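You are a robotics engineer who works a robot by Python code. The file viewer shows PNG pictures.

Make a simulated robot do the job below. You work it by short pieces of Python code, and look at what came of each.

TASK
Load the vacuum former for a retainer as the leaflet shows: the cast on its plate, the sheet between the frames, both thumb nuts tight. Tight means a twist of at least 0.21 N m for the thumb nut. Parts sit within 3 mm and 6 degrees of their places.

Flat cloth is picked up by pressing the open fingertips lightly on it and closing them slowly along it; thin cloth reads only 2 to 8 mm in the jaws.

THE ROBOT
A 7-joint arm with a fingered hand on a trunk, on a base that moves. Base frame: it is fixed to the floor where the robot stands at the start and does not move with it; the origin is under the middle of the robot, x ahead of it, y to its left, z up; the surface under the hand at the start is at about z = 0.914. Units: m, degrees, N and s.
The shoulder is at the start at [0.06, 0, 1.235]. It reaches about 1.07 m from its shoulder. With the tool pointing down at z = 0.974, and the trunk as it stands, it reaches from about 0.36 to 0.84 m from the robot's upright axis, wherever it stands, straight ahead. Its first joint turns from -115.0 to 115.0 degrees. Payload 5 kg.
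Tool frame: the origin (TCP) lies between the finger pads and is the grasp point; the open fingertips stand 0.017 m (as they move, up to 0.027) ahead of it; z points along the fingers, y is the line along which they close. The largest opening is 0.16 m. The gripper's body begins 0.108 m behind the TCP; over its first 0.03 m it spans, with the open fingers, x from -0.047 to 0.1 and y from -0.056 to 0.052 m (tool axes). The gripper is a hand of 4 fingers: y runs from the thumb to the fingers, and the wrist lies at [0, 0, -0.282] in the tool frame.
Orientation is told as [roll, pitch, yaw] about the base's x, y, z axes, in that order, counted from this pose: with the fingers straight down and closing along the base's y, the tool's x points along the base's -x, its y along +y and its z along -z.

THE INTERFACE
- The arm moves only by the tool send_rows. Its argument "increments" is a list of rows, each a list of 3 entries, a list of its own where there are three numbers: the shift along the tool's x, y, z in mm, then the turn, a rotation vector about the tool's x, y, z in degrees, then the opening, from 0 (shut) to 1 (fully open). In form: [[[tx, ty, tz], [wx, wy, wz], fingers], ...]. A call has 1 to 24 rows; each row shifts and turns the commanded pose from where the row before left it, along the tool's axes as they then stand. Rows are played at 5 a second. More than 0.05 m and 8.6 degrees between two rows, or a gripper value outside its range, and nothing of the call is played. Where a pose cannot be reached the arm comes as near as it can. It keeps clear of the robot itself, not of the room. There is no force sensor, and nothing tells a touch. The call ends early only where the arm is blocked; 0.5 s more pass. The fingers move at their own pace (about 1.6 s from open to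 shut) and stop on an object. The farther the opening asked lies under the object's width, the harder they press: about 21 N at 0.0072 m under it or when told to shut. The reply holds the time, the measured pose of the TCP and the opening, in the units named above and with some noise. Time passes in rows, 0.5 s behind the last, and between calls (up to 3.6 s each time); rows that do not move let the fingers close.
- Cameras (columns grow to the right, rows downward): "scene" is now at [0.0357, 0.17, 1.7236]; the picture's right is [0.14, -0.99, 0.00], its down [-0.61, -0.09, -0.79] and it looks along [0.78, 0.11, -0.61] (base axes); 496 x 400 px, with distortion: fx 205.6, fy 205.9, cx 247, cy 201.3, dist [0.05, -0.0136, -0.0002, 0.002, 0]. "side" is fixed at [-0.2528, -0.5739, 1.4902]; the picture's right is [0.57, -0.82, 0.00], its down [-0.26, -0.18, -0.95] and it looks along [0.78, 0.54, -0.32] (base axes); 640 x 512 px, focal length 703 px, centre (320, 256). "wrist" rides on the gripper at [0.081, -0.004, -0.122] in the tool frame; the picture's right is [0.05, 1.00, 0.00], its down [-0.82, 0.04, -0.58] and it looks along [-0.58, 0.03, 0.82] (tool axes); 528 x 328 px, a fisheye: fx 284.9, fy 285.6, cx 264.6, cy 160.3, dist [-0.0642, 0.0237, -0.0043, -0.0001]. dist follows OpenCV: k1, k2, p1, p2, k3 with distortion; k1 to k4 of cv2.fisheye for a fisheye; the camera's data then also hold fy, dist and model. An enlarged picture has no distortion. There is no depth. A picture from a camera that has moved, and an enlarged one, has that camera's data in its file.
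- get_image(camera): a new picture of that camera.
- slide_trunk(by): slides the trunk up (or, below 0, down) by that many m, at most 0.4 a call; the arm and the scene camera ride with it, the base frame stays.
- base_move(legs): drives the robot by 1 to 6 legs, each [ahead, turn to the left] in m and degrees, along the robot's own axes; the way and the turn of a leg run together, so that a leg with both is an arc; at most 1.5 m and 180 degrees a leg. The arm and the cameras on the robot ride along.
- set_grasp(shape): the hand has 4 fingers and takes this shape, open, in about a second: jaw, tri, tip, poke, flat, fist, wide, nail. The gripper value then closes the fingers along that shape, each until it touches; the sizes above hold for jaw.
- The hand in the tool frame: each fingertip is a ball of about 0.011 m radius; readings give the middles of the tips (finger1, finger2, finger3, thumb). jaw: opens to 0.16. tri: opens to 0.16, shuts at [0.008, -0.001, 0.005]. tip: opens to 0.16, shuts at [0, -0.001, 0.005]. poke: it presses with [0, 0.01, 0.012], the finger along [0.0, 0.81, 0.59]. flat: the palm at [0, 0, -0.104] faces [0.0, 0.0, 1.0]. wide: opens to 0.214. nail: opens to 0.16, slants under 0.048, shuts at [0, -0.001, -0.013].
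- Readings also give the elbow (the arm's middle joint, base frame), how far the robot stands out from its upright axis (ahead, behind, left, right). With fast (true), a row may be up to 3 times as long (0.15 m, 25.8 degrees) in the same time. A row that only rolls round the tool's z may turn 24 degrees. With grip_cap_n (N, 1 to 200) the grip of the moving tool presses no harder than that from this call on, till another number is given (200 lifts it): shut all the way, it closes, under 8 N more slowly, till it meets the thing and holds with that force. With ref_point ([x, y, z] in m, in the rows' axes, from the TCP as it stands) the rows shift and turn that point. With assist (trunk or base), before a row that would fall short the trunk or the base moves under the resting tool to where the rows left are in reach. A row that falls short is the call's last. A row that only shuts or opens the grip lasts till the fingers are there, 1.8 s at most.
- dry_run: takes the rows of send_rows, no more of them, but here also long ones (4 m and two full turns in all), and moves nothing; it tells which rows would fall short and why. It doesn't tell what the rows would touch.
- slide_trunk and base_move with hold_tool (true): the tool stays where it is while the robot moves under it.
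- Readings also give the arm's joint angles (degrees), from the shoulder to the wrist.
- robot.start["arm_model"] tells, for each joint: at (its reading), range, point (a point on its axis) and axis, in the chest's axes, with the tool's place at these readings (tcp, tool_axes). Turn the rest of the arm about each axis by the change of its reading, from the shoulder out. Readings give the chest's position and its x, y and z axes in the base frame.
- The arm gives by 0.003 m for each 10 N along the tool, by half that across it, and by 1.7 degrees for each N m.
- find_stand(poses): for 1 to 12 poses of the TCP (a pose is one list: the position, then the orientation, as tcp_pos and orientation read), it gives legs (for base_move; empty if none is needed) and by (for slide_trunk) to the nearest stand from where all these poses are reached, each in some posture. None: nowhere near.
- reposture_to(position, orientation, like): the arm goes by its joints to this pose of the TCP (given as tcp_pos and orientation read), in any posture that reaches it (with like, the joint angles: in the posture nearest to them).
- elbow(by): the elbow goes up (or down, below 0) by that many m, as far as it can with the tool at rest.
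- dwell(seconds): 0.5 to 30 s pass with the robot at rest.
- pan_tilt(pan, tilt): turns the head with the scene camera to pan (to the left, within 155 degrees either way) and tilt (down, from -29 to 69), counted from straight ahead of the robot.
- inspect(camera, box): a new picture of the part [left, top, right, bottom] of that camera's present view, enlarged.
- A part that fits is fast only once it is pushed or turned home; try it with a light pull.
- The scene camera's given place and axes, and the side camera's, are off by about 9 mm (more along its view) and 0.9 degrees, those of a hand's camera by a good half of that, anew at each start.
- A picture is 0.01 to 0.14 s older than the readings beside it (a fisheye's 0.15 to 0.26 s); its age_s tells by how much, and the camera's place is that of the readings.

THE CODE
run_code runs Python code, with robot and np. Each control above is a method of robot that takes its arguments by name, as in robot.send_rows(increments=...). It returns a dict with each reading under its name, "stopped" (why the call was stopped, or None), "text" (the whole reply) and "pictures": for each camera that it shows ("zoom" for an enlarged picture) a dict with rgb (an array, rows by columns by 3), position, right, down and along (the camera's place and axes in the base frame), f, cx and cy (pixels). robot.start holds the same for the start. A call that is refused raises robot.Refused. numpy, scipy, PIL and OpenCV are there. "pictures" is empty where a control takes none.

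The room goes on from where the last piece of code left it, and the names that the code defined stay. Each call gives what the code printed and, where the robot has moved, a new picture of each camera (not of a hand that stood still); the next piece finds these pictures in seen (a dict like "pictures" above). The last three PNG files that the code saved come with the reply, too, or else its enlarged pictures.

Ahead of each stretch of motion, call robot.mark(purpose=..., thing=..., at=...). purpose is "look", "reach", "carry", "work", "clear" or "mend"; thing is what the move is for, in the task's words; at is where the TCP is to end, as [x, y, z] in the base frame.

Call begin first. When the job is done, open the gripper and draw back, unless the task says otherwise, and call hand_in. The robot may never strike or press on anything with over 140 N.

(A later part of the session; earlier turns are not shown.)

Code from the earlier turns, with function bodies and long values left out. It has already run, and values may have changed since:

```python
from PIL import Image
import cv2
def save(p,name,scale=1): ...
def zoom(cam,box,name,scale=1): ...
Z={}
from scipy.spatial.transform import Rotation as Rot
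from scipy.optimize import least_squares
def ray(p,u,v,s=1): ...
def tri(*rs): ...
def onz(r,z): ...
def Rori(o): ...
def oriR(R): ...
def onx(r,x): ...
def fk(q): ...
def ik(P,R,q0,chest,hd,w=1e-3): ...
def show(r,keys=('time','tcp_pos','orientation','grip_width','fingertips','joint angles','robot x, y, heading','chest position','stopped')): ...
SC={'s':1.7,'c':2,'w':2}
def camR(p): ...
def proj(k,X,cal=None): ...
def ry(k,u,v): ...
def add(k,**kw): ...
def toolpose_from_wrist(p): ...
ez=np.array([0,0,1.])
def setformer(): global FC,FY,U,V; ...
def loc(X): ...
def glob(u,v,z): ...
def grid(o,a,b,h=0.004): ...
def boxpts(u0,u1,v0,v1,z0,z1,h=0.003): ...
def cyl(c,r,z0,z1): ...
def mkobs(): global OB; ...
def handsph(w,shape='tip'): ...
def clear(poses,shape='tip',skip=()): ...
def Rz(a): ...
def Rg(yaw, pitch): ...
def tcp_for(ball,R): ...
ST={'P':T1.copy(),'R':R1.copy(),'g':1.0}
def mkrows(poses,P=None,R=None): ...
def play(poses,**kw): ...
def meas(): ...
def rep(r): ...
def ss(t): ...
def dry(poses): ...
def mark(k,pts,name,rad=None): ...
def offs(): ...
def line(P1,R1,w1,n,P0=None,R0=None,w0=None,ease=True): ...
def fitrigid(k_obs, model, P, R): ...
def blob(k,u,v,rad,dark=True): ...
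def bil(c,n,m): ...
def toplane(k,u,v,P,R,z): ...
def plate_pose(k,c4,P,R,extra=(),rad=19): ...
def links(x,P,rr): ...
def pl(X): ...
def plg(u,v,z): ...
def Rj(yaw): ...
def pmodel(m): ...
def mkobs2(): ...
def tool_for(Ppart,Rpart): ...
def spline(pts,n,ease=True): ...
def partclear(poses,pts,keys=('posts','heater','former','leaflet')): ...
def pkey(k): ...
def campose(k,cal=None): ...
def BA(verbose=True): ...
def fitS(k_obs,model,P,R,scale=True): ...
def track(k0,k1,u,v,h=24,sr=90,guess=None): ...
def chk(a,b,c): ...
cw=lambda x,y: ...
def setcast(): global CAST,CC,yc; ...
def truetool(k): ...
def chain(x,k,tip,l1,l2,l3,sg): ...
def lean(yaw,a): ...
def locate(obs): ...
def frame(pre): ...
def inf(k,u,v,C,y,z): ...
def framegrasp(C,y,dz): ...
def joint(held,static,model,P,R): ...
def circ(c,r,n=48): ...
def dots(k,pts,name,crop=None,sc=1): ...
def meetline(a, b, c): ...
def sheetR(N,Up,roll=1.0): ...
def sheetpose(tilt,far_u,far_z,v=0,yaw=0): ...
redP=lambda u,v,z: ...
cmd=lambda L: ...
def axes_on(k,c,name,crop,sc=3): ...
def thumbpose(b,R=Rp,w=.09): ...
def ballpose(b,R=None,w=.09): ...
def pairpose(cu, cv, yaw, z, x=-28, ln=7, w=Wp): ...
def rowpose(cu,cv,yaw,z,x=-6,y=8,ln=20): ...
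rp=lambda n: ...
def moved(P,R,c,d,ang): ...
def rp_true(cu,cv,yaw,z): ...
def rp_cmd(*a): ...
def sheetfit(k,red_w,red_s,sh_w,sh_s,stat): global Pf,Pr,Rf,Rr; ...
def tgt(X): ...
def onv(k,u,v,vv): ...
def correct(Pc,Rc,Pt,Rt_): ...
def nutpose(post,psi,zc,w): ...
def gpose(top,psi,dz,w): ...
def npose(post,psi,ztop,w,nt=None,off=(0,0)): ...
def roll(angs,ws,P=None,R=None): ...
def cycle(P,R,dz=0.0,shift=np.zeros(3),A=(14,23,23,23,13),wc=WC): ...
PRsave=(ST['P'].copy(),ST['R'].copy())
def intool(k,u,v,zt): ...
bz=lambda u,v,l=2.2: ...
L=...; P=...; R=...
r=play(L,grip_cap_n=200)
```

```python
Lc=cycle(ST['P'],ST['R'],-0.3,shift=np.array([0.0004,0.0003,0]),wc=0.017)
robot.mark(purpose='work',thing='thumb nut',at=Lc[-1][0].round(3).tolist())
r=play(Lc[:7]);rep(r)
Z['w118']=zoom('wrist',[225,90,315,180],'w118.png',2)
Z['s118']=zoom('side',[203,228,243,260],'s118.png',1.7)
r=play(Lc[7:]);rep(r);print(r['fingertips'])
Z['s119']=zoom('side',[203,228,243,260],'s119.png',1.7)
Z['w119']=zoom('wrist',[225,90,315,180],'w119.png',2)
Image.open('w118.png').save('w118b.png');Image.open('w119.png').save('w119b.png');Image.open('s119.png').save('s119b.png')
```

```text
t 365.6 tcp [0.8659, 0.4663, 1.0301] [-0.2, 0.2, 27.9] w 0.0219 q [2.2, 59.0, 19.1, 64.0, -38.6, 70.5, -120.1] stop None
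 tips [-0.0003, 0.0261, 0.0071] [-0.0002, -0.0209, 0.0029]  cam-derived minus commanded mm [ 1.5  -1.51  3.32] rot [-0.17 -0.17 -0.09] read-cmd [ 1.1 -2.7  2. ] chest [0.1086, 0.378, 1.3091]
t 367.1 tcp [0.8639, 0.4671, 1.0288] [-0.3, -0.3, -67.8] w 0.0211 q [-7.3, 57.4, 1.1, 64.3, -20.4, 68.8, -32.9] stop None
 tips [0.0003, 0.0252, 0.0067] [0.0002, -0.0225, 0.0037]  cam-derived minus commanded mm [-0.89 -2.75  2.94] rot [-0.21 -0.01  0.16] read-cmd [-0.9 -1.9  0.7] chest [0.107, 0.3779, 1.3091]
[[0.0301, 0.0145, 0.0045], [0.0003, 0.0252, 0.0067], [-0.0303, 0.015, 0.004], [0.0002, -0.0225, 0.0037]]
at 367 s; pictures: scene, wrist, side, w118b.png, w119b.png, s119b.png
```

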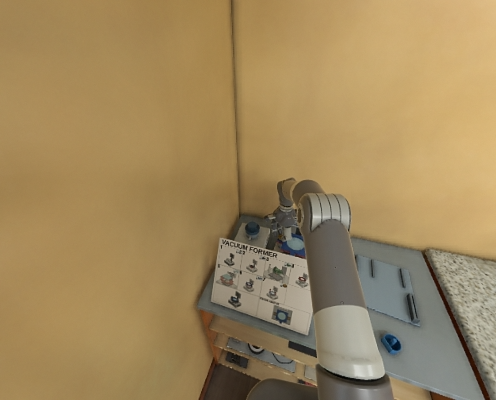

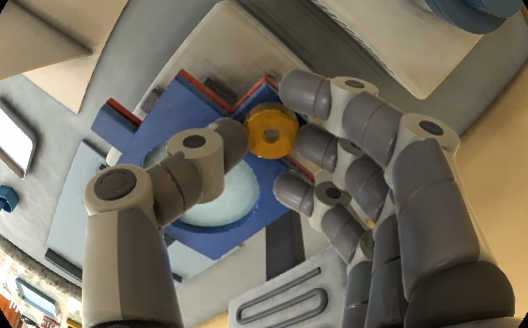

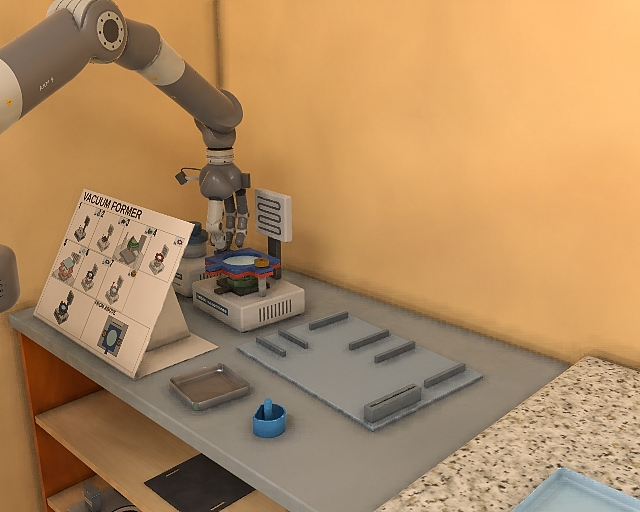

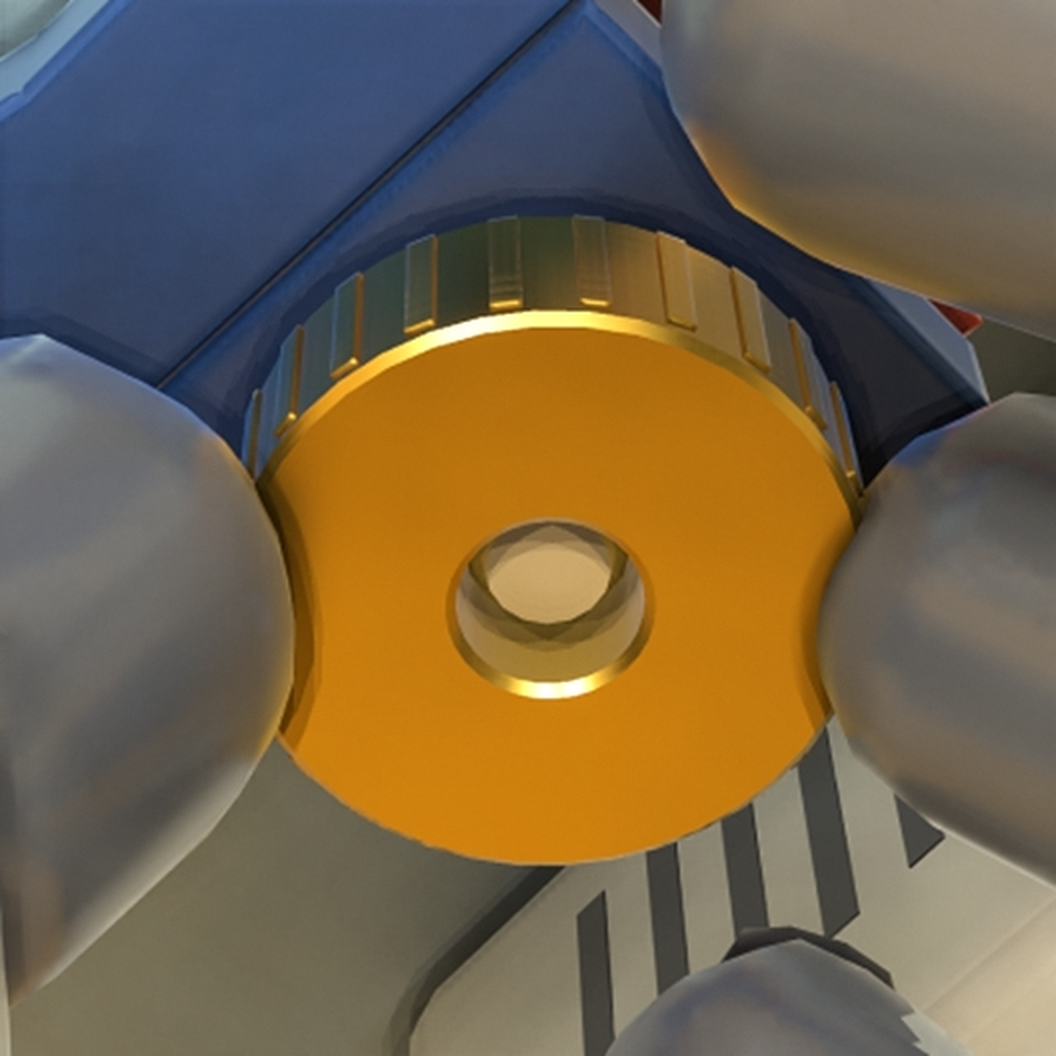

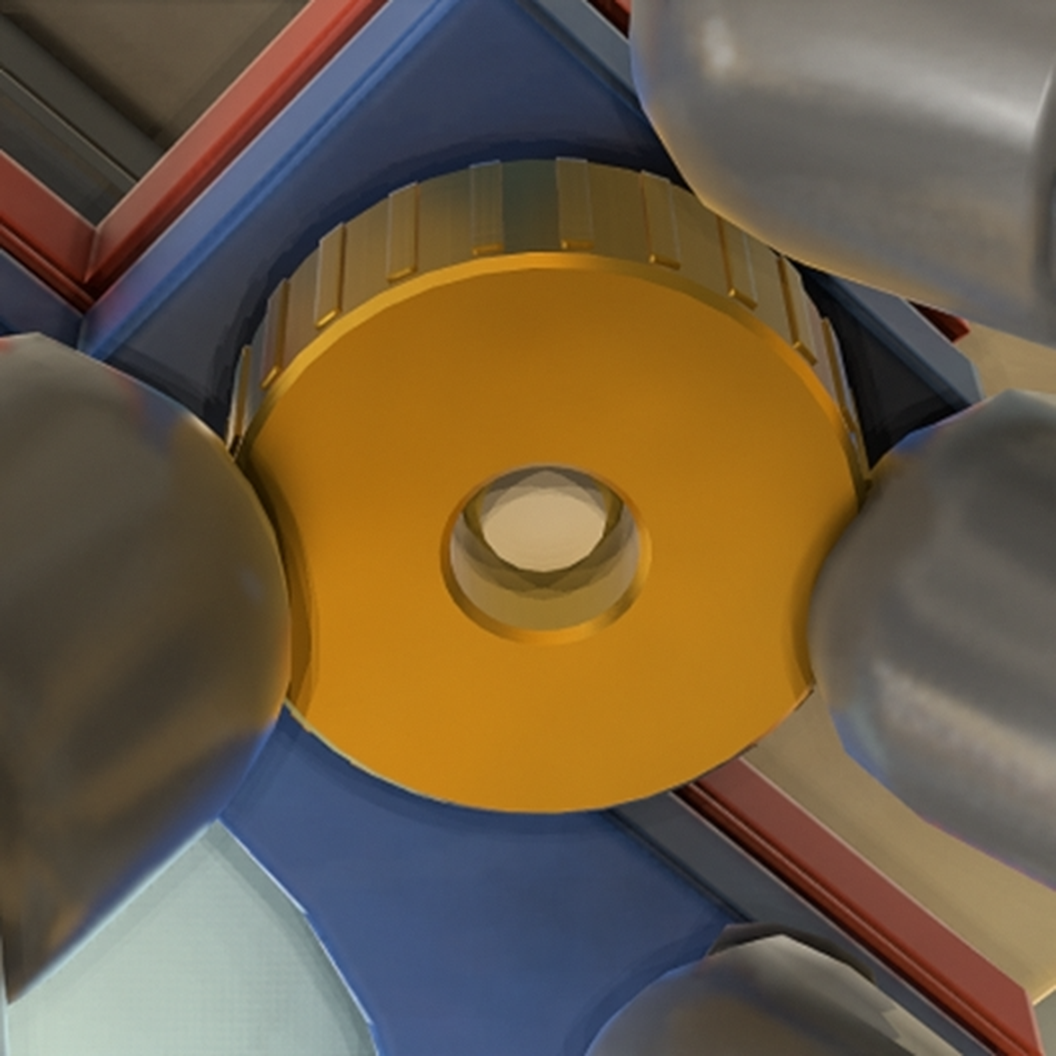

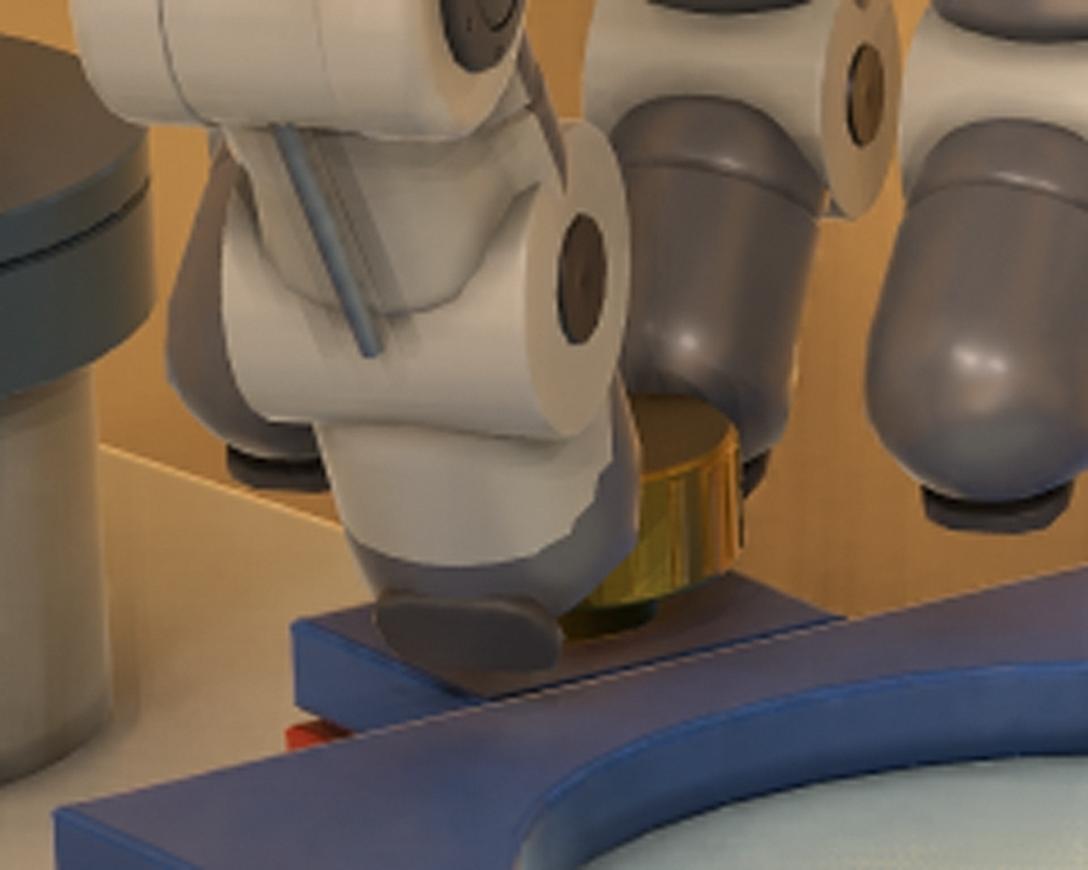

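```python
def crop(k,b,s=3):
    im=cv2.resize(Z[k]['rgb'],None,fx=SC[k[0]],fy=SC[k[0]],interpolation=cv2.INTER_CUBIC)[b[1]:b[3],b[0]:b[2]]
    return cv2.resize(im,None,fx=s,fy=s,interpolation=cv2.INTER_CUBIC)
b=(600,370,780,660)
Image.fromarray(np.hstack([crop(k,b,2) for k in ('s114','s116','s118','s119')])).save('m.png')
def shift(k1,k2,b):
    a=cv2.cvtColor(crop(k1,b,1),cv2.COLOR_RGB2GRAY).astype(np.float32);c=cv2.cvtColor(crop(k2,b,1),cv2.COLOR_RGB2GRAY).astype(np.float32)
    M=np.eye(2,3,dtype=np.float32);cc,M=cv2.findTransformECC(a,c,M,cv2.MOTION_TRANSLATION);return M[:,2].round(2),round(cc,3)
for p in [('s114','s116'),('s116','s119'),('s116','s118')]:
    for nm,bb in [('nutbottom',(660,555,760,610)),('frameNL',(30,780,160,860))]:
        try: print(p,nm,shift(*p,bb))
        except Exception as e: print(p,nm,'fail')
print(intool('w118',551,608,5),intool('w119',547,553,5),intool('w119',547,553,7))
```

```text
('s114', 's116') nutbottom (array([2.11, 6.29], dtype=float32), 0.969)
('s114', 's116') frameNL (array([-0.17,  4.31], dtype=float32), 0.978)
('s116', 's119') nutbottom (array([0.14, 0.55], dtype=float32), 0.985)
('s116', 's119') frameNL (array([-0.06,  0.58], dtype=float32), 0.997)
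('s116', 's118') nutbottom (array([-1.64,  0.36], dtype=float32), 0.923)
('s116', 's118') frameNL (array([-0.07, -0.55], dtype=float32), 0.994)
[-0.224  2.55   5.   ] [2.6978 2.1844 5.    ] [1.5386 2.3133 7.    ]
at 367 s; pictures: m.png
```

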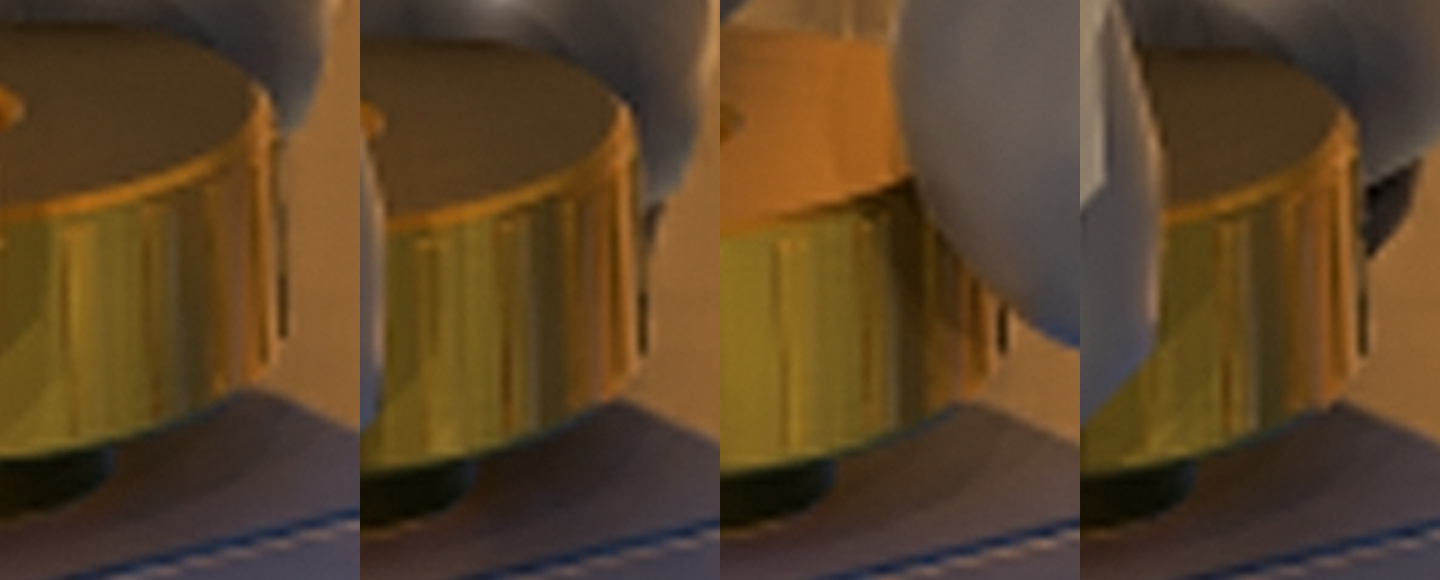

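```python
BW=[100,0,440,328]
Z['w120']=zoom('wrist',BW,'w120.png',2)
r=robot.dwell(seconds=0.5);rep(r)
Z['w121']=zoom('wrist',BW,'w121.png',2)
def pose_change(k1,k2,zs=None,show=None):
    a=cv2.cvtColor(Z[k1]['rgb'],cv2.COLOR_RGB2GRAY);b=cv2.cvtColor(Z[k2]['rgb'],cv2.COLOR_RGB2GRAY)
    p=cv2.goodFeaturesToTrack(cv2.GaussianBlur(a,(0,0),1),300,0.01,8,blockSize=7)
    q,st,er=cv2.calcOpticalFlowPyrLK(a,b,p,None,winSize=(17,17),maxLevel=3)
    return p[:,0],q[:,0],st[:,0]
p,q,st=pose_change('w120','w121')
im=cv2.resize(Z['w120']['rgb'],None,fx=2,fy=2)
for u,v in zip(p,q): cv2.line(im,tuple((u*2).astype(int)),tuple((u*2+(v-u)*20).astype(int)),(0,255,0),1);cv2.circle(im,tuple((u*2).astype(int)),2,(255,0,0),-1)
Image.fromarray(im).save('m.png');print(Z['w120']['f'],Z['w120']['rgb'].shape,[Z[k].get('age_s') for k in ('w120','w121')])
```

```text
t 367.6 tcp [0.8639, 0.4672, 1.0288] [-0.3, -0.4, -67.7] w 0.0211 q [-7.3, 57.4, 1.1, 64.2, -20.5, 68.8, -32.9] stop None
 tips [0.0003, 0.0252, 0.0067] [0.0002, -0.0225, 0.0037]  cam-derived minus commanded mm [-0.93 -2.59  2.97] rot [-0.24  0.    0.22] read-cmd [-0.9 -1.8  0.7] chest [0.1069, 0.3779, 1.3091]
312.7 (528, 528, 3) [0.217, 0.227]
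at 368 s; pictures: scene, wrist, side, w120.png, w121.png, m.png
```

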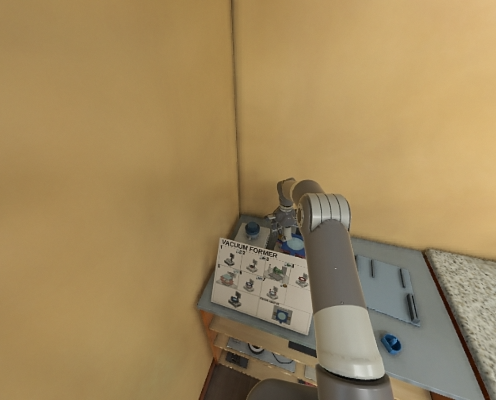

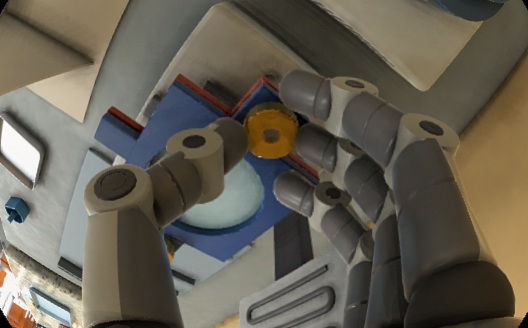

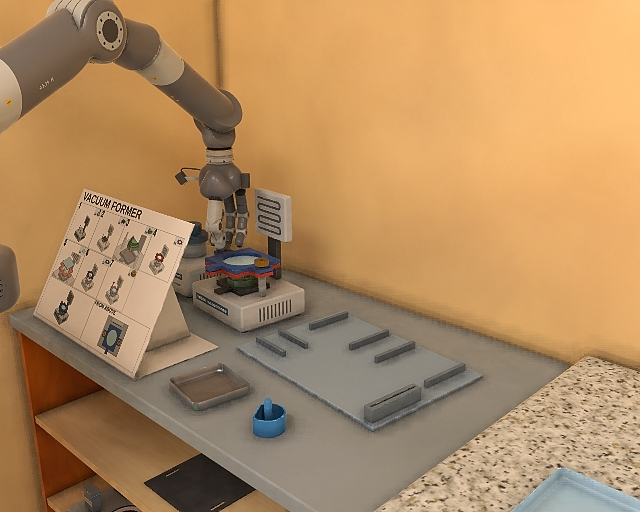

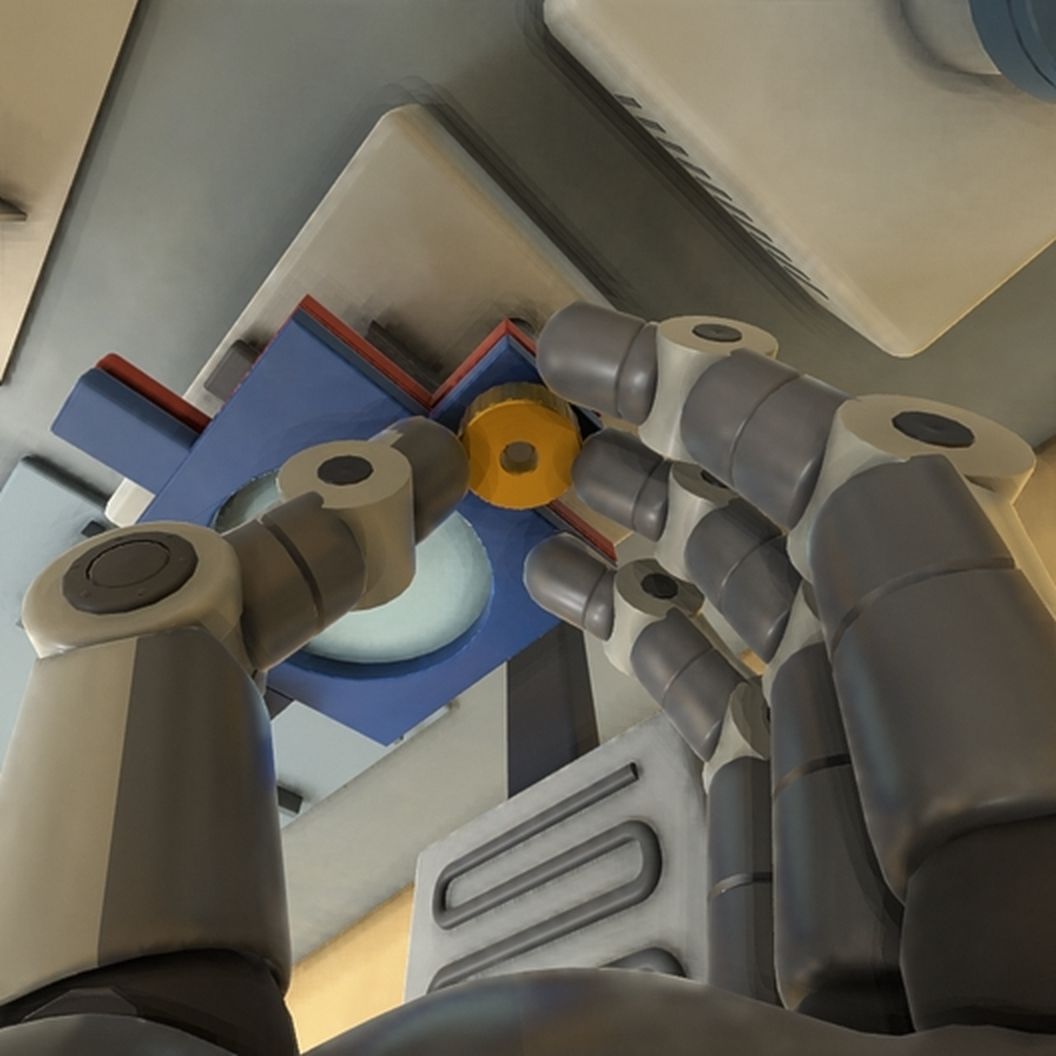

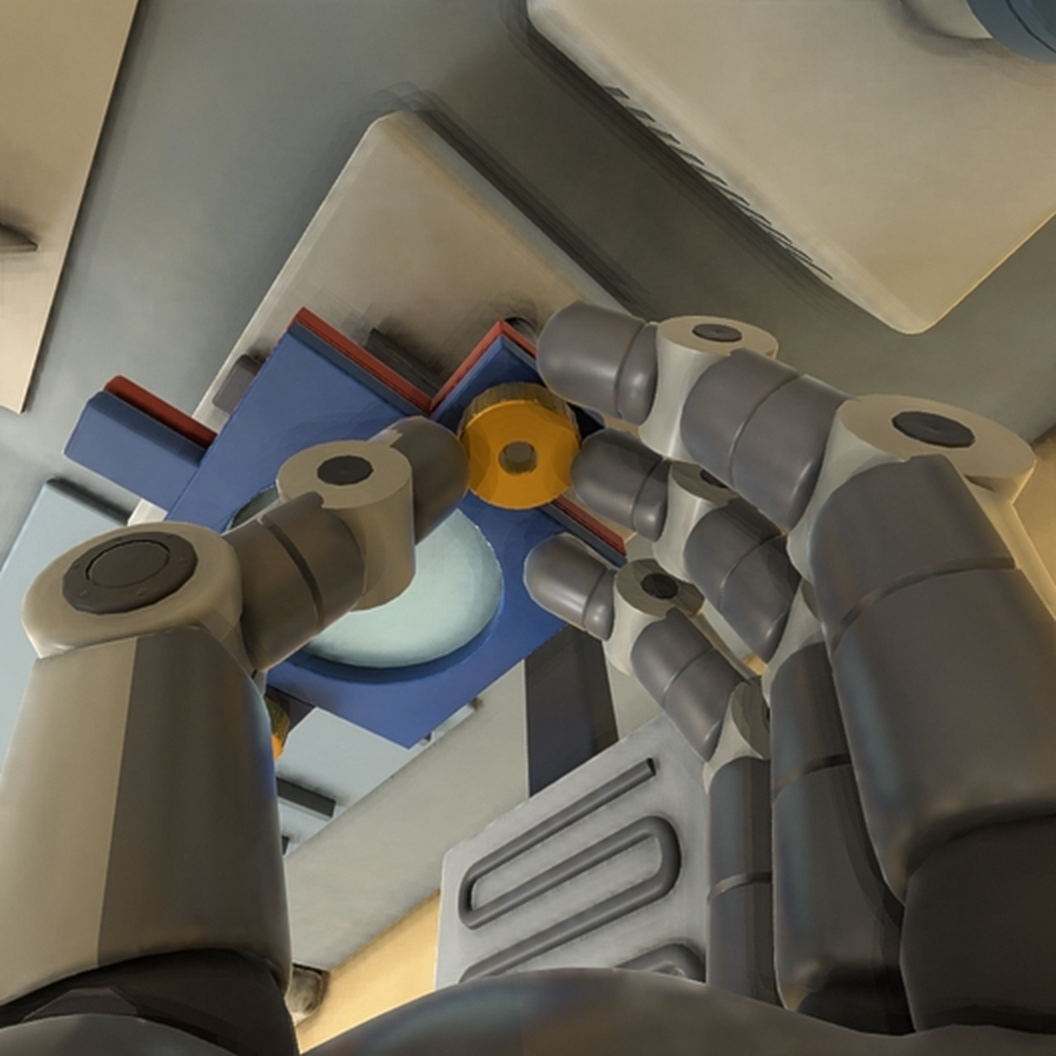

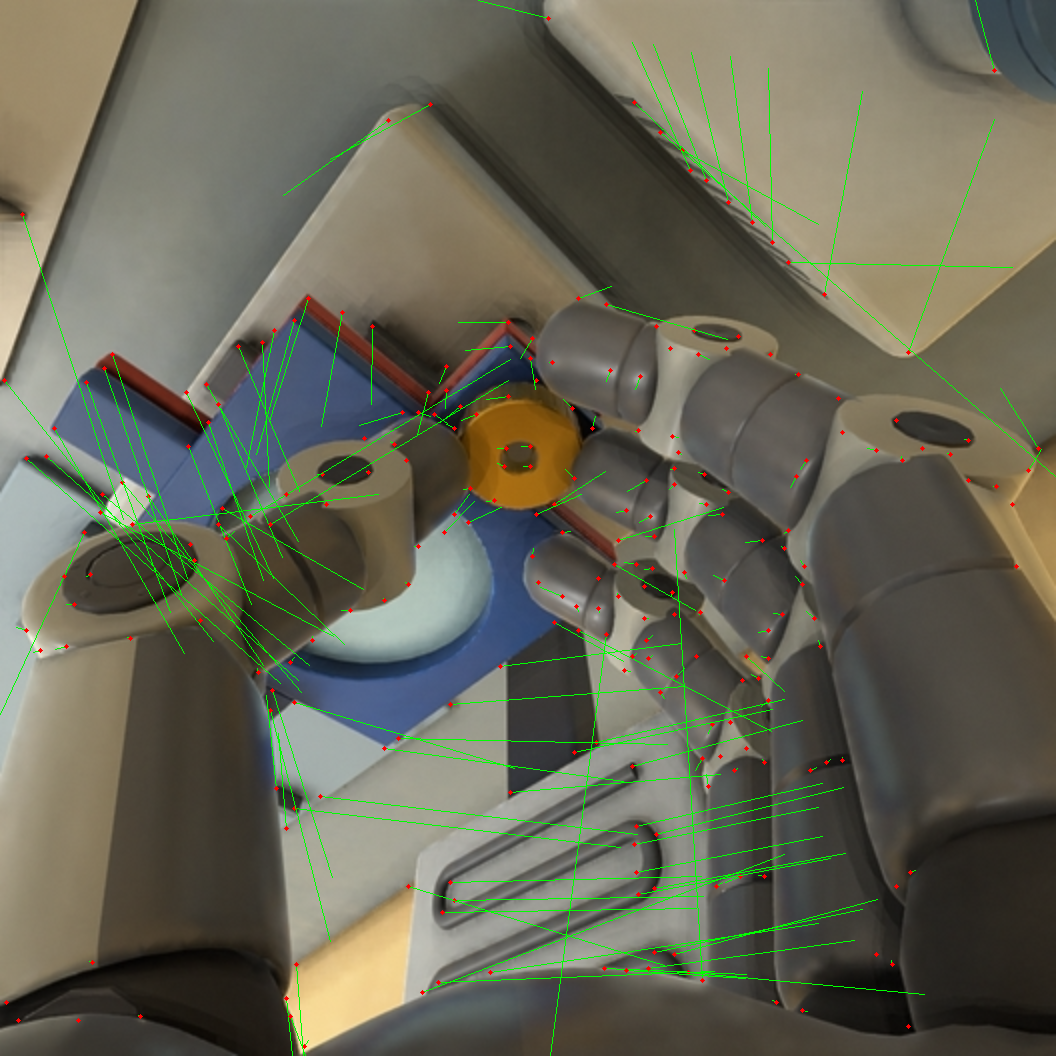

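```python
robot.mark(purpose='clear',thing='thumb nut',at=ST['P'].round(3).tolist())
r=play([(ST['P'],ST['R'],0.040)]);rep(r)
Z['w122']=zoom('wrist',BW,'w122.png',2)
# static points with known heights
SP=[(302,307,55),(119,375,55),(66,455,65),(104,392,65),(501,320,55),(405,748,65),(655,766,None),(466,925,None),(915,331,None),(36,243,None),(50,481,None),(370,328,None),(620,93,None),(390,112,None),(690,165,None),(22,410,None),(530,792,None),(442,856,None)]
def lk(k1,k2,pts):
    a=cv2.cvtColor(Z[k1]['rgb'],cv2.COLOR_RGB2GRAY);b=cv2.cvtColor(Z[k2]['rgb'],cv2.COLOR_RGB2GRAY)
    p=(np.array(pts,np.float32)/2).reshape(-1,1,2)
    q,st,er=cv2.calcOpticalFlowPyrLK(a,b,p,None,winSize=(15,15),maxLevel=1,criteria=(3,50,0.001))
    return (q-p)[:,0]*2
for s_,d in zip(SP,lk('w121','w122',[s[:2] for s in SP])): print(s_,d.round(2))
```

```text
t 368.9 tcp [0.8632, 0.4689, 1.0291] [-0.1, -0.2, -67.9] w 0.0405 q [-7.3, 57.5, 1.3, 64.3, -20.2, 68.5, -32.6] stop None
 tips [0.0, 0.0297, 0.0056] [0.0001, -0.0326, 0.0044]  cam-derived minus commanded mm [0.95 0.9  1.95] rot [-0.04  0.1   0.14] read-cmd [-1.6 -0.1  1. ] chest [0.1077, 0.3793, 1.3096]
(302, 307, 55) [-7.14 12.71]
(119, 375, 55) [-6.8  12.66]
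(66, 455, 65) [-7.29 12.67]
(104, 392, 65) [-7.28 13.32]
(501, 320, 55) [-8.17 11.16]
(405, 748, 65) [-4.83  8.94]
(655, 766, None) [-6.23 11.03]
(466, 925, None) [-4.67 10.99]
(915, 331, None) [-7.18  8.73]
(36, 243, None) [-4.73 10.21]
(50, 481, None) [-4.07  8.34]
(370, 328, None) [-6.04 10.01]
(620, 93, None) [-6.89 11.29]
(390, 112, None) [-7.12 11.44]
(690, 165, None) [-28.27  -8.91]
(22, 410, None) [-4.32  8.87]
(530, 792, None) [-4.68  9.68]
(442, 856, None) [-4.4  10.94]
at 369 s; pictures: scene, wrist, side, w122.png
```

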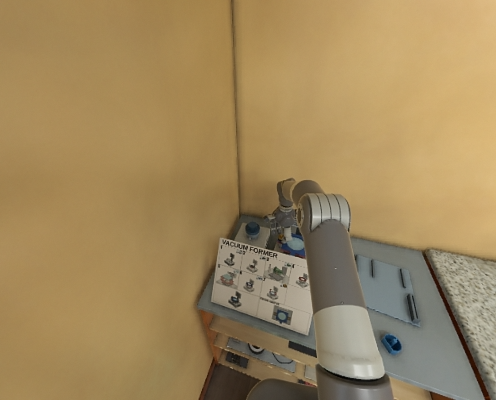

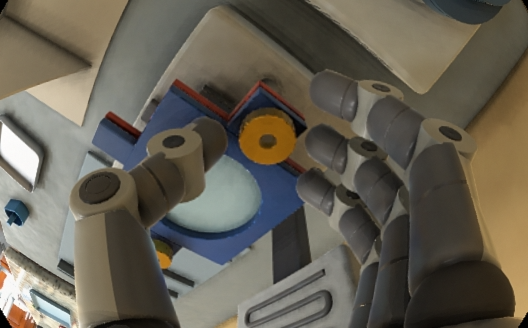

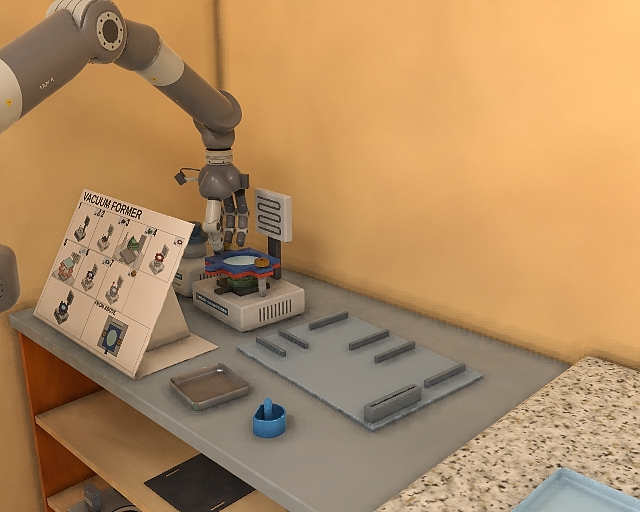

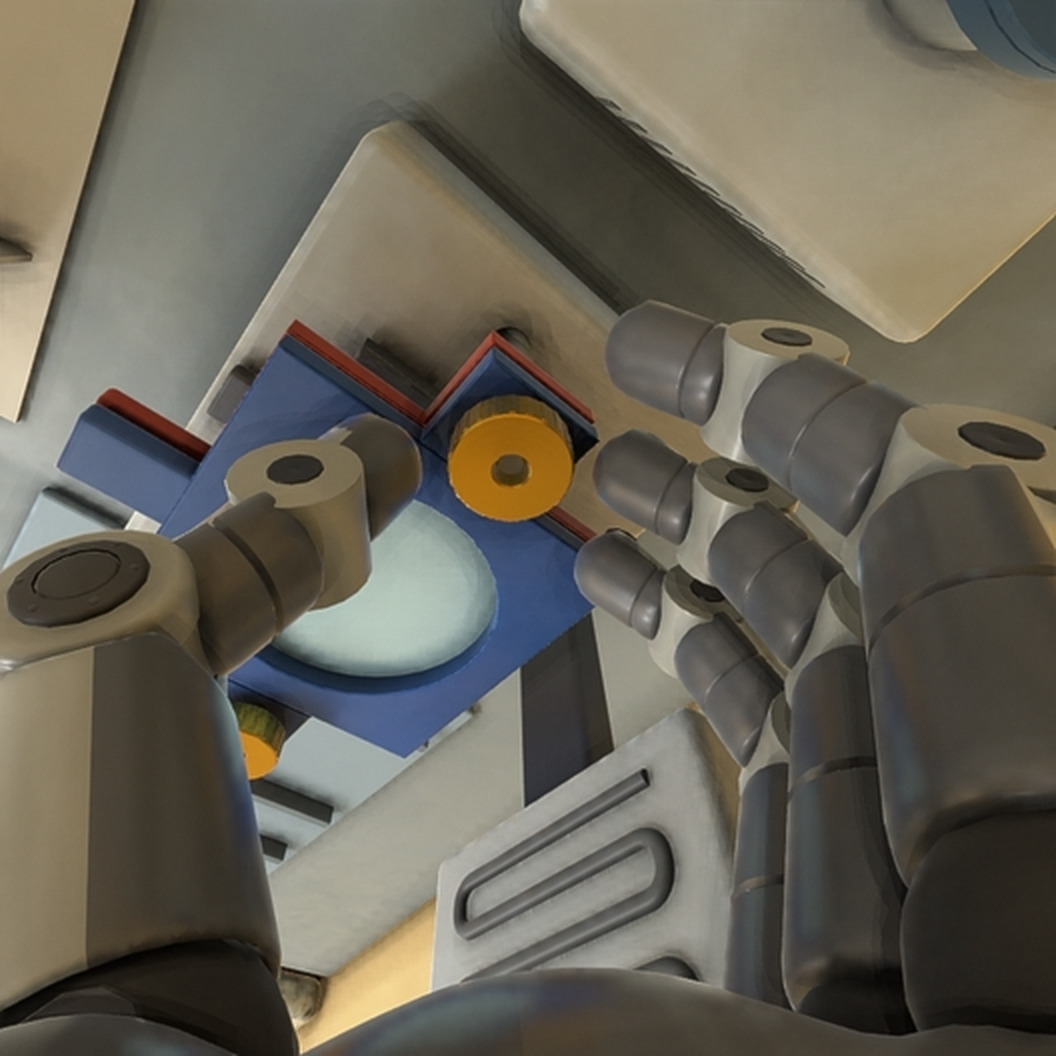

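```python
def onplane(k,u,v,n,c):
    o,d=ry(k,u,v);return o+d*((c-o)@n)/(d@n)
def delta(k1,k2,SP):
    X=np.array([onplane(k1,u,v,ez,glob(0,0,z)) if z is not None else onplane(k1,u,v,U,glob(74,0,0)) for u,v,z in SP])
    D=lk(k1,k2,[s[:2] for s in SP]);o,R=campose(k1);Pt,Rt=truetool(k1);p=Z[k1]
    def pr(x):
        Q=Rot.from_rotvec(x[3:]).as_matrix();o2=Pt+x[:3]+Q@(o-Pt);y=(X-o2)@(Q@R)
        return (y[:,:2]/y[:,2:]*p['f']+[p['cx'],p['cy']])*2
    s=least_squares(lambda x:(pr(x)-pr(np.zeros(6))-D).ravel(),np.zeros(6),x_scale=.001,loss='soft_l1',f_scale=.3)
    print('dP mm',(s.x[:3]*1000).round(2),'drot deg',np.degrees(s.x[3:]).round(3),'res',np.abs(s.fun).mean().round(2))
SP=[(302,307,48),(119,375,48),(66,455,65),(104,392,65),(501,320,48),(405,748,65),(655,766,None),(466,925,None),(36,243,-40),(50,481,-54),(370,328,8),(390,112,0),(22,410,-56),(442,856,None),(915,331,-10),(620,93,-25)]
delta('w121','w122',SP)
```

```text
dP mm [ 0.6   3.03 -1.52] drot deg [ 0.257 -0.046 -0.09 ] res 0.29
at 369 s; pictures: none, as the robot has not moved
```

```python
P0=ST['P'];R0=ST['R']
PG,RG=PRsave;RG=RG@Rot.from_euler('z',2.5,degrees=True).as_matrix();print(PG,oriR(RG))
pts=[P0,P0+[0,0,0.014],glob(-8,62,116),glob(-20,10,120),glob(-16,-45,118),PG+[-0.001,0.002,0.024],PG+[0,0,0.008],PG]
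n=24
Ps,t=spline(pts,n,1)
rv=Rot.from_matrix(RG@R0.T).as_rotvec();print(np.degrees(rv))
v=np.array([0,.3,.7]+[1]*15+[.9,.6,.3,0,0,0]);s=np.cumsum(v)/v.sum()
L=[(Ps[i],Rot.from_rotvec(rv*s[i]).as_matrix()@R0,0.040) for i in range(n)]
dry(L);print(clear(L,'jaw',skip=('sheet',)))
# clearance to the two nuts
nutpts=np.array([glob(15.3*np.cos(a)*q,sv+15.3*np.sin(a)*q,z) for sv in (-73.9,73.9) for a in np.linspace(0,6.28,40) for q,z in [(1,81),(1,76),(1,71),(.6,81)]])
from scipy.spatial import cKDTree
OB['nuts']=cKDTree(nutpts)
for i,l in enumerate(L): c=clear([l],'jaw',skip=('sheet',));print(i,loc(l[0]).round(0),round(oriR(l[1])[2]),c['nuts'][0],c['heater'][0])
```

```text
[0.8263 0.3243 1.0287] [-0.0479  0.2305 65.9999]
[  0.2526   0.3699 133.999 ]
max step 12.14530835343426 7.528109756107439 24
every row is in reach
fingertips at the last pose, as now bent (base frame): [[0.787, 0.31, 1.023], [0.799, 0.337, 1.023], [0.811, 0.365, 1.023], [0.857, 0.312, 1.025]]
{'leaflet': (np.float64(81.4), 10, (86, -4, -128)), 'heater': (np.float64(13.7), 0, (-30, 53, -65)), 'posts': (np.float64(13.7), 23, (0, 30, 6)), 'former': (np.float64(67.2), 23, (-30, 30, 6)), 'red': (np.float64(2.0), 23, (-30, 30, 6))}
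0 [ 1. 73. 88.] -68 3.3 13.7
1 [ 1. 73. 93.] -66 4.3 15.7
2 [ 0. 73. 98.] -60 7.1 19.9
3 [ -1.  71. 106.] -53 10.7 25.6
4 [ -5.  66. 113.] -45 15.3 31.6
5 [ -9.  61. 116.] -38 18.2 37.5
6 [-12.  53. 118.] -30 19.4 42.6
7 [-15.  44. 119.] -23 20.5 47.3
8 [-17.  32. 119.] -15 21.3 51.4
9 [-19.  20. 120.] -8 22.2 55.3
10 [-20.   9. 120.] 0 24.3 54.9
11 [-20.  -2. 120.] 7 28.4 52.4
12 [-20. -14. 120.] 15 27.4 48.4
13 [-19. -25. 119.] 22 23.7 44.6
14 [-18. -36. 119.] 30 22.2 39.5
15 [-16. -46. 118.] 37 21.6 34.6
16 [-11. -57. 116.] 45 20.1 29.6
17 [ -6. -67. 114.] 52 18.9 25.2
18 [ -2. -73. 111.] 59 18.1 21.3
19 [ -0. -76. 107.] 64 13.7 18.1
20 [  1. -77. 100.] 66 7.8 16.4
21 [  1. -77.  93.] 66 3.6 16.5
22 [  1. -77.  88.] 66 2.4 16.5
23 [  1. -77.  84.] 66 2.6 16.5
at 369 s; pictures: scene, wrist, side
```

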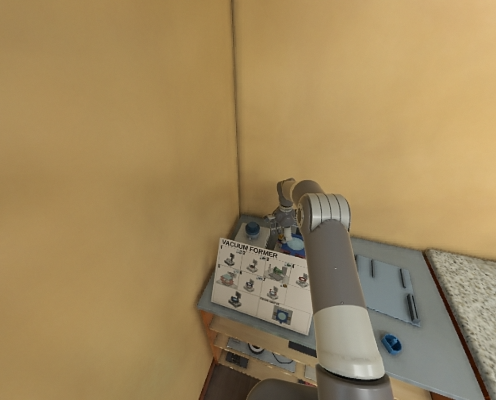

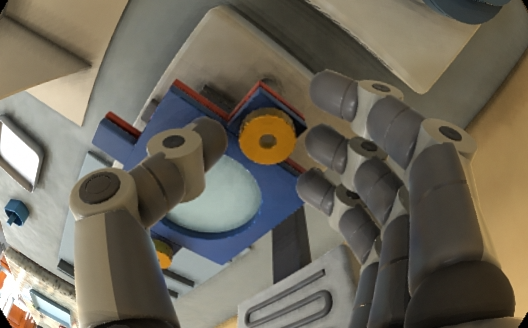

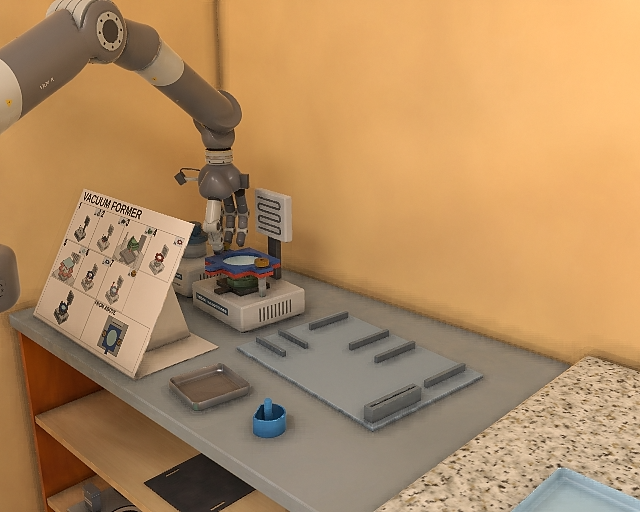

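```python
Z['s123']=zoom('side',[252,254,270,269],'s123.png',1.7)
L=[(p,r_,0.044 if 2<i<22 else 0.041) for i,(p,r_,w) in enumerate(L)]
robot.mark(purpose='reach',thing='thumb nut',at=PG.round(3).tolist())
r=play(L);rep(r)
Z['s124']=zoom('side',[252,254,270,269],'s124.png',1.7)
Z['w124']=zoom('wrist',[170,40,380,250],'w124.png',2)
```

```text
t 374.2 tcp [0.8261, 0.3245, 1.0282] [0.1, 0.2, 66.2] w 0.0412 q [20.8, 54.4, 27.4, 76.7, -44.9, 65.2, -162.0] stop None
 tips [0.0, 0.0297, 0.0056] [0.0001, -0.0326, 0.0044]  cam-derived minus commanded mm [0.64 0.47 1.13] rot [0.02 0.13 0.12] read-cmd [-0.2  0.2 -0.5] chest [0.1073, 0.3782, 1.3076]
at 374 s; pictures: scene, wrist, side, s123.png, s124.png, w124.png
```

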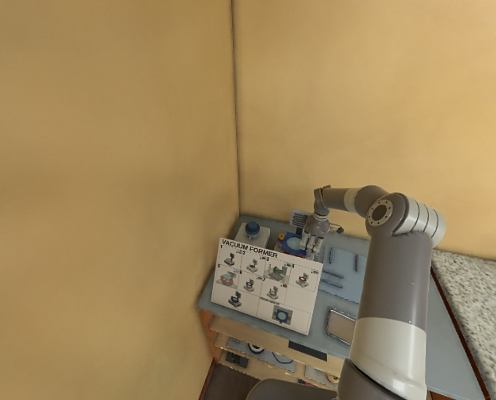

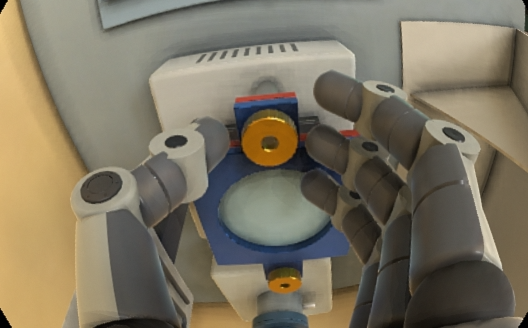

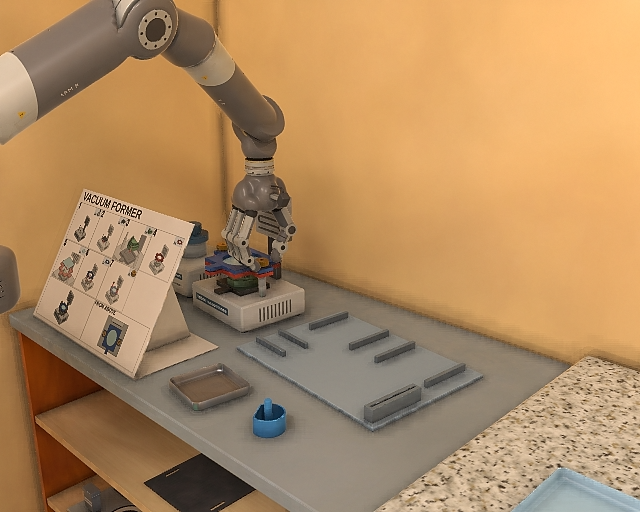

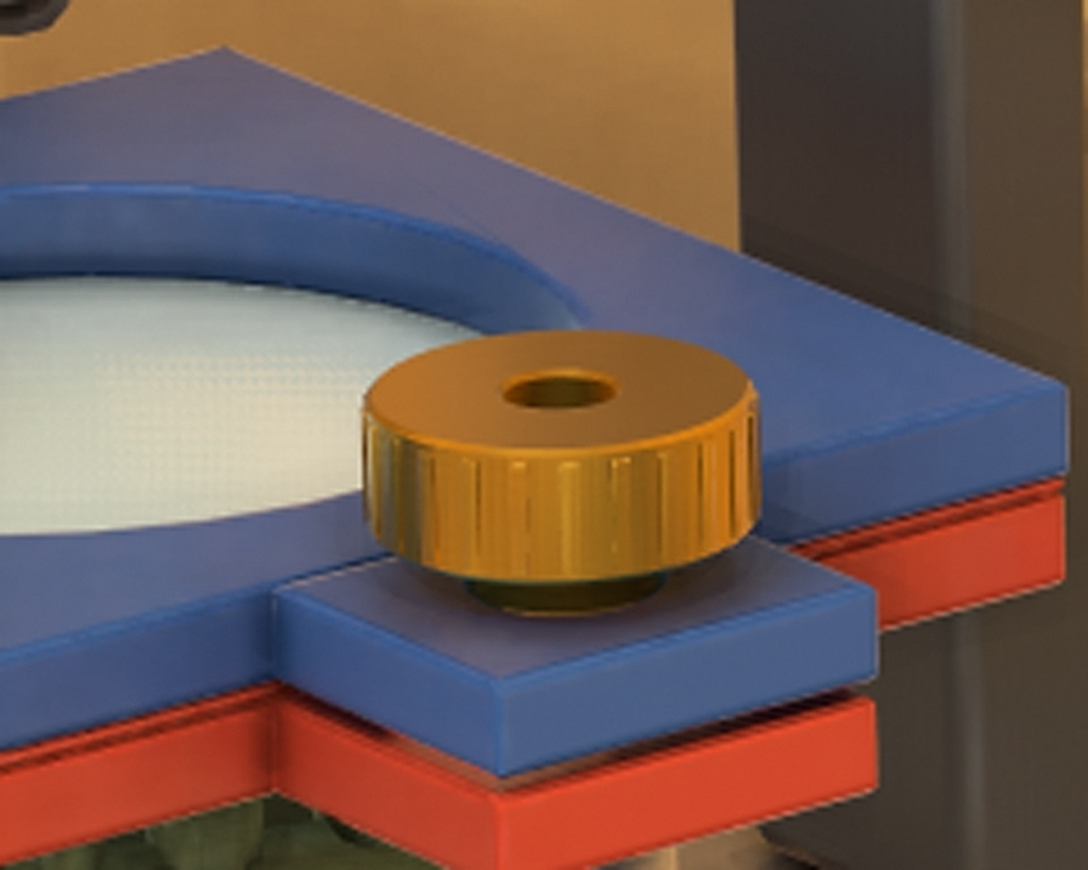

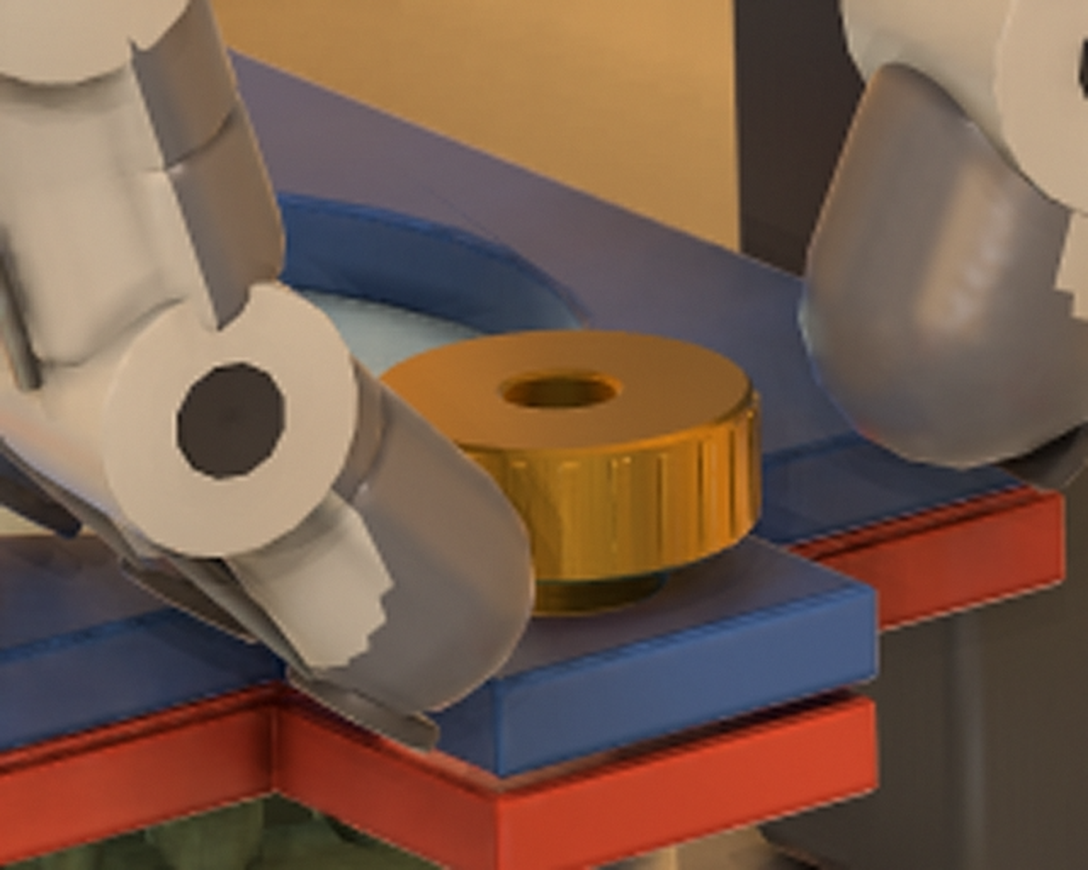

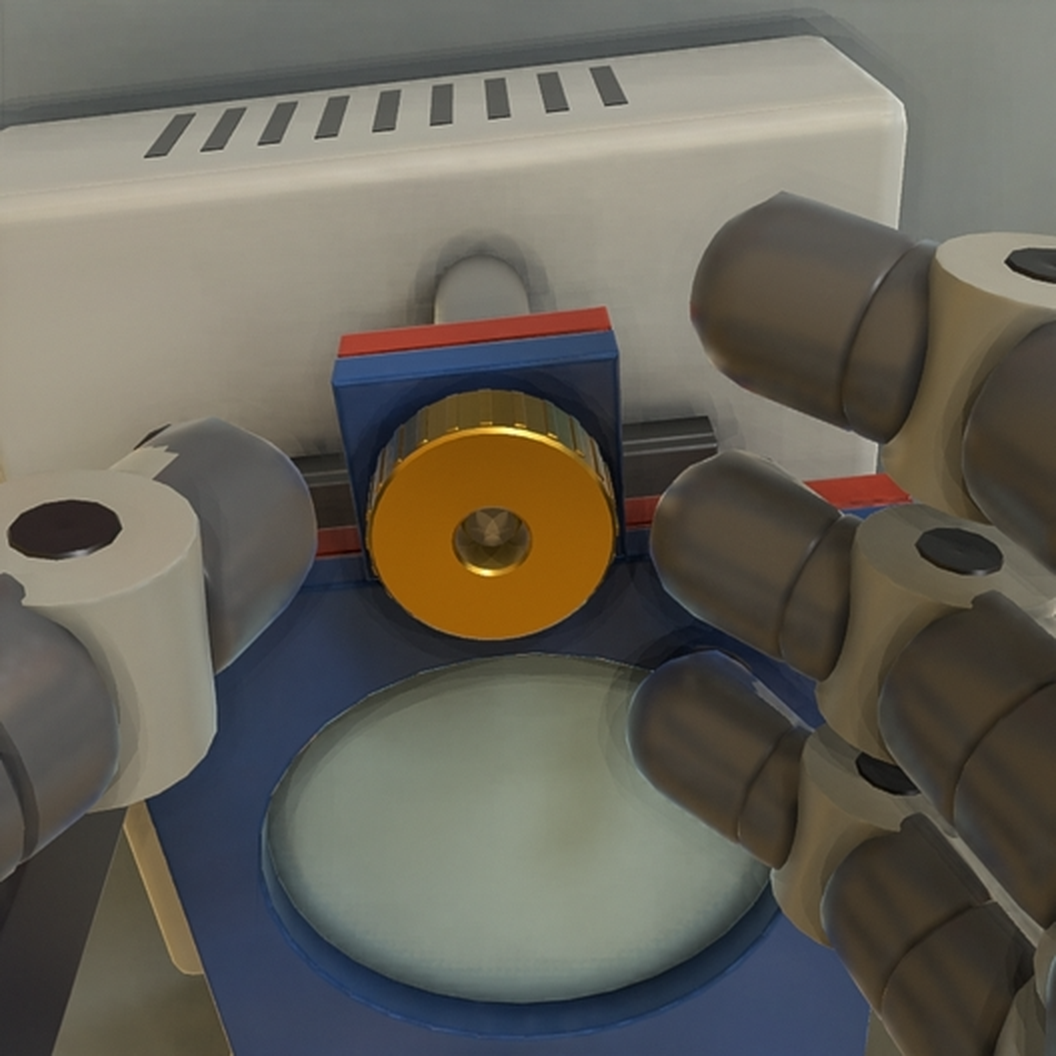

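```python
P=ST['P']+ez*0.0003;R0=ST['R']
robot.mark(purpose='work',thing='thumb nut',at=P.round(3).tolist())
L=[(P,R0,0.030),(P,R0,0.016),(P,R0,0.016)]+roll([6,14,14,12,6.5],[0.016]*5,P,R0)
r=play(L,grip_cap_n=200);rep(r);print(r['fingertips'])
Z['s125']=zoom('side',[252,254,270,269],'s125.png',1.7)
Z['w125']=zoom('wrist',[225,90,315,180],'w125.png',2)
print(shift('s123','s125',(470,560,640,630)),shift('s123','s125',(440,700,560,830)))
```

```text
t 376.7 tcp [0.8272, 0.3246, 1.0304] [-0.2, -0.3, 13.6] w 0.0194 q [15.3, 52.2, 18.1, 76.9, -34.9, 62.7, -114.1] stop None
 tips [0.0002, 0.0255, 0.0074] [-0.0005, -0.0207, 0.003]  cam-derived minus commanded mm [ 0.93 -0.18  3.94] rot [-0.05 -0.24 -0.  ] read-cmd [0.9 0.3 1.4] chest [0.107, 0.378, 1.3076]
[[0.0306, 0.0129, 0.0048], [0.0002, 0.0255, 0.0074], [-0.0307, 0.0129, 0.0037], [-0.0005, -0.0207, 0.003]]
(array([1.27, 2.38], dtype=float32), 0.99) (array([0.93, 1.48], dtype=float32), 0.859)
at 377 s; pictures: scene, wrist, side, s125.png, w125.png
```

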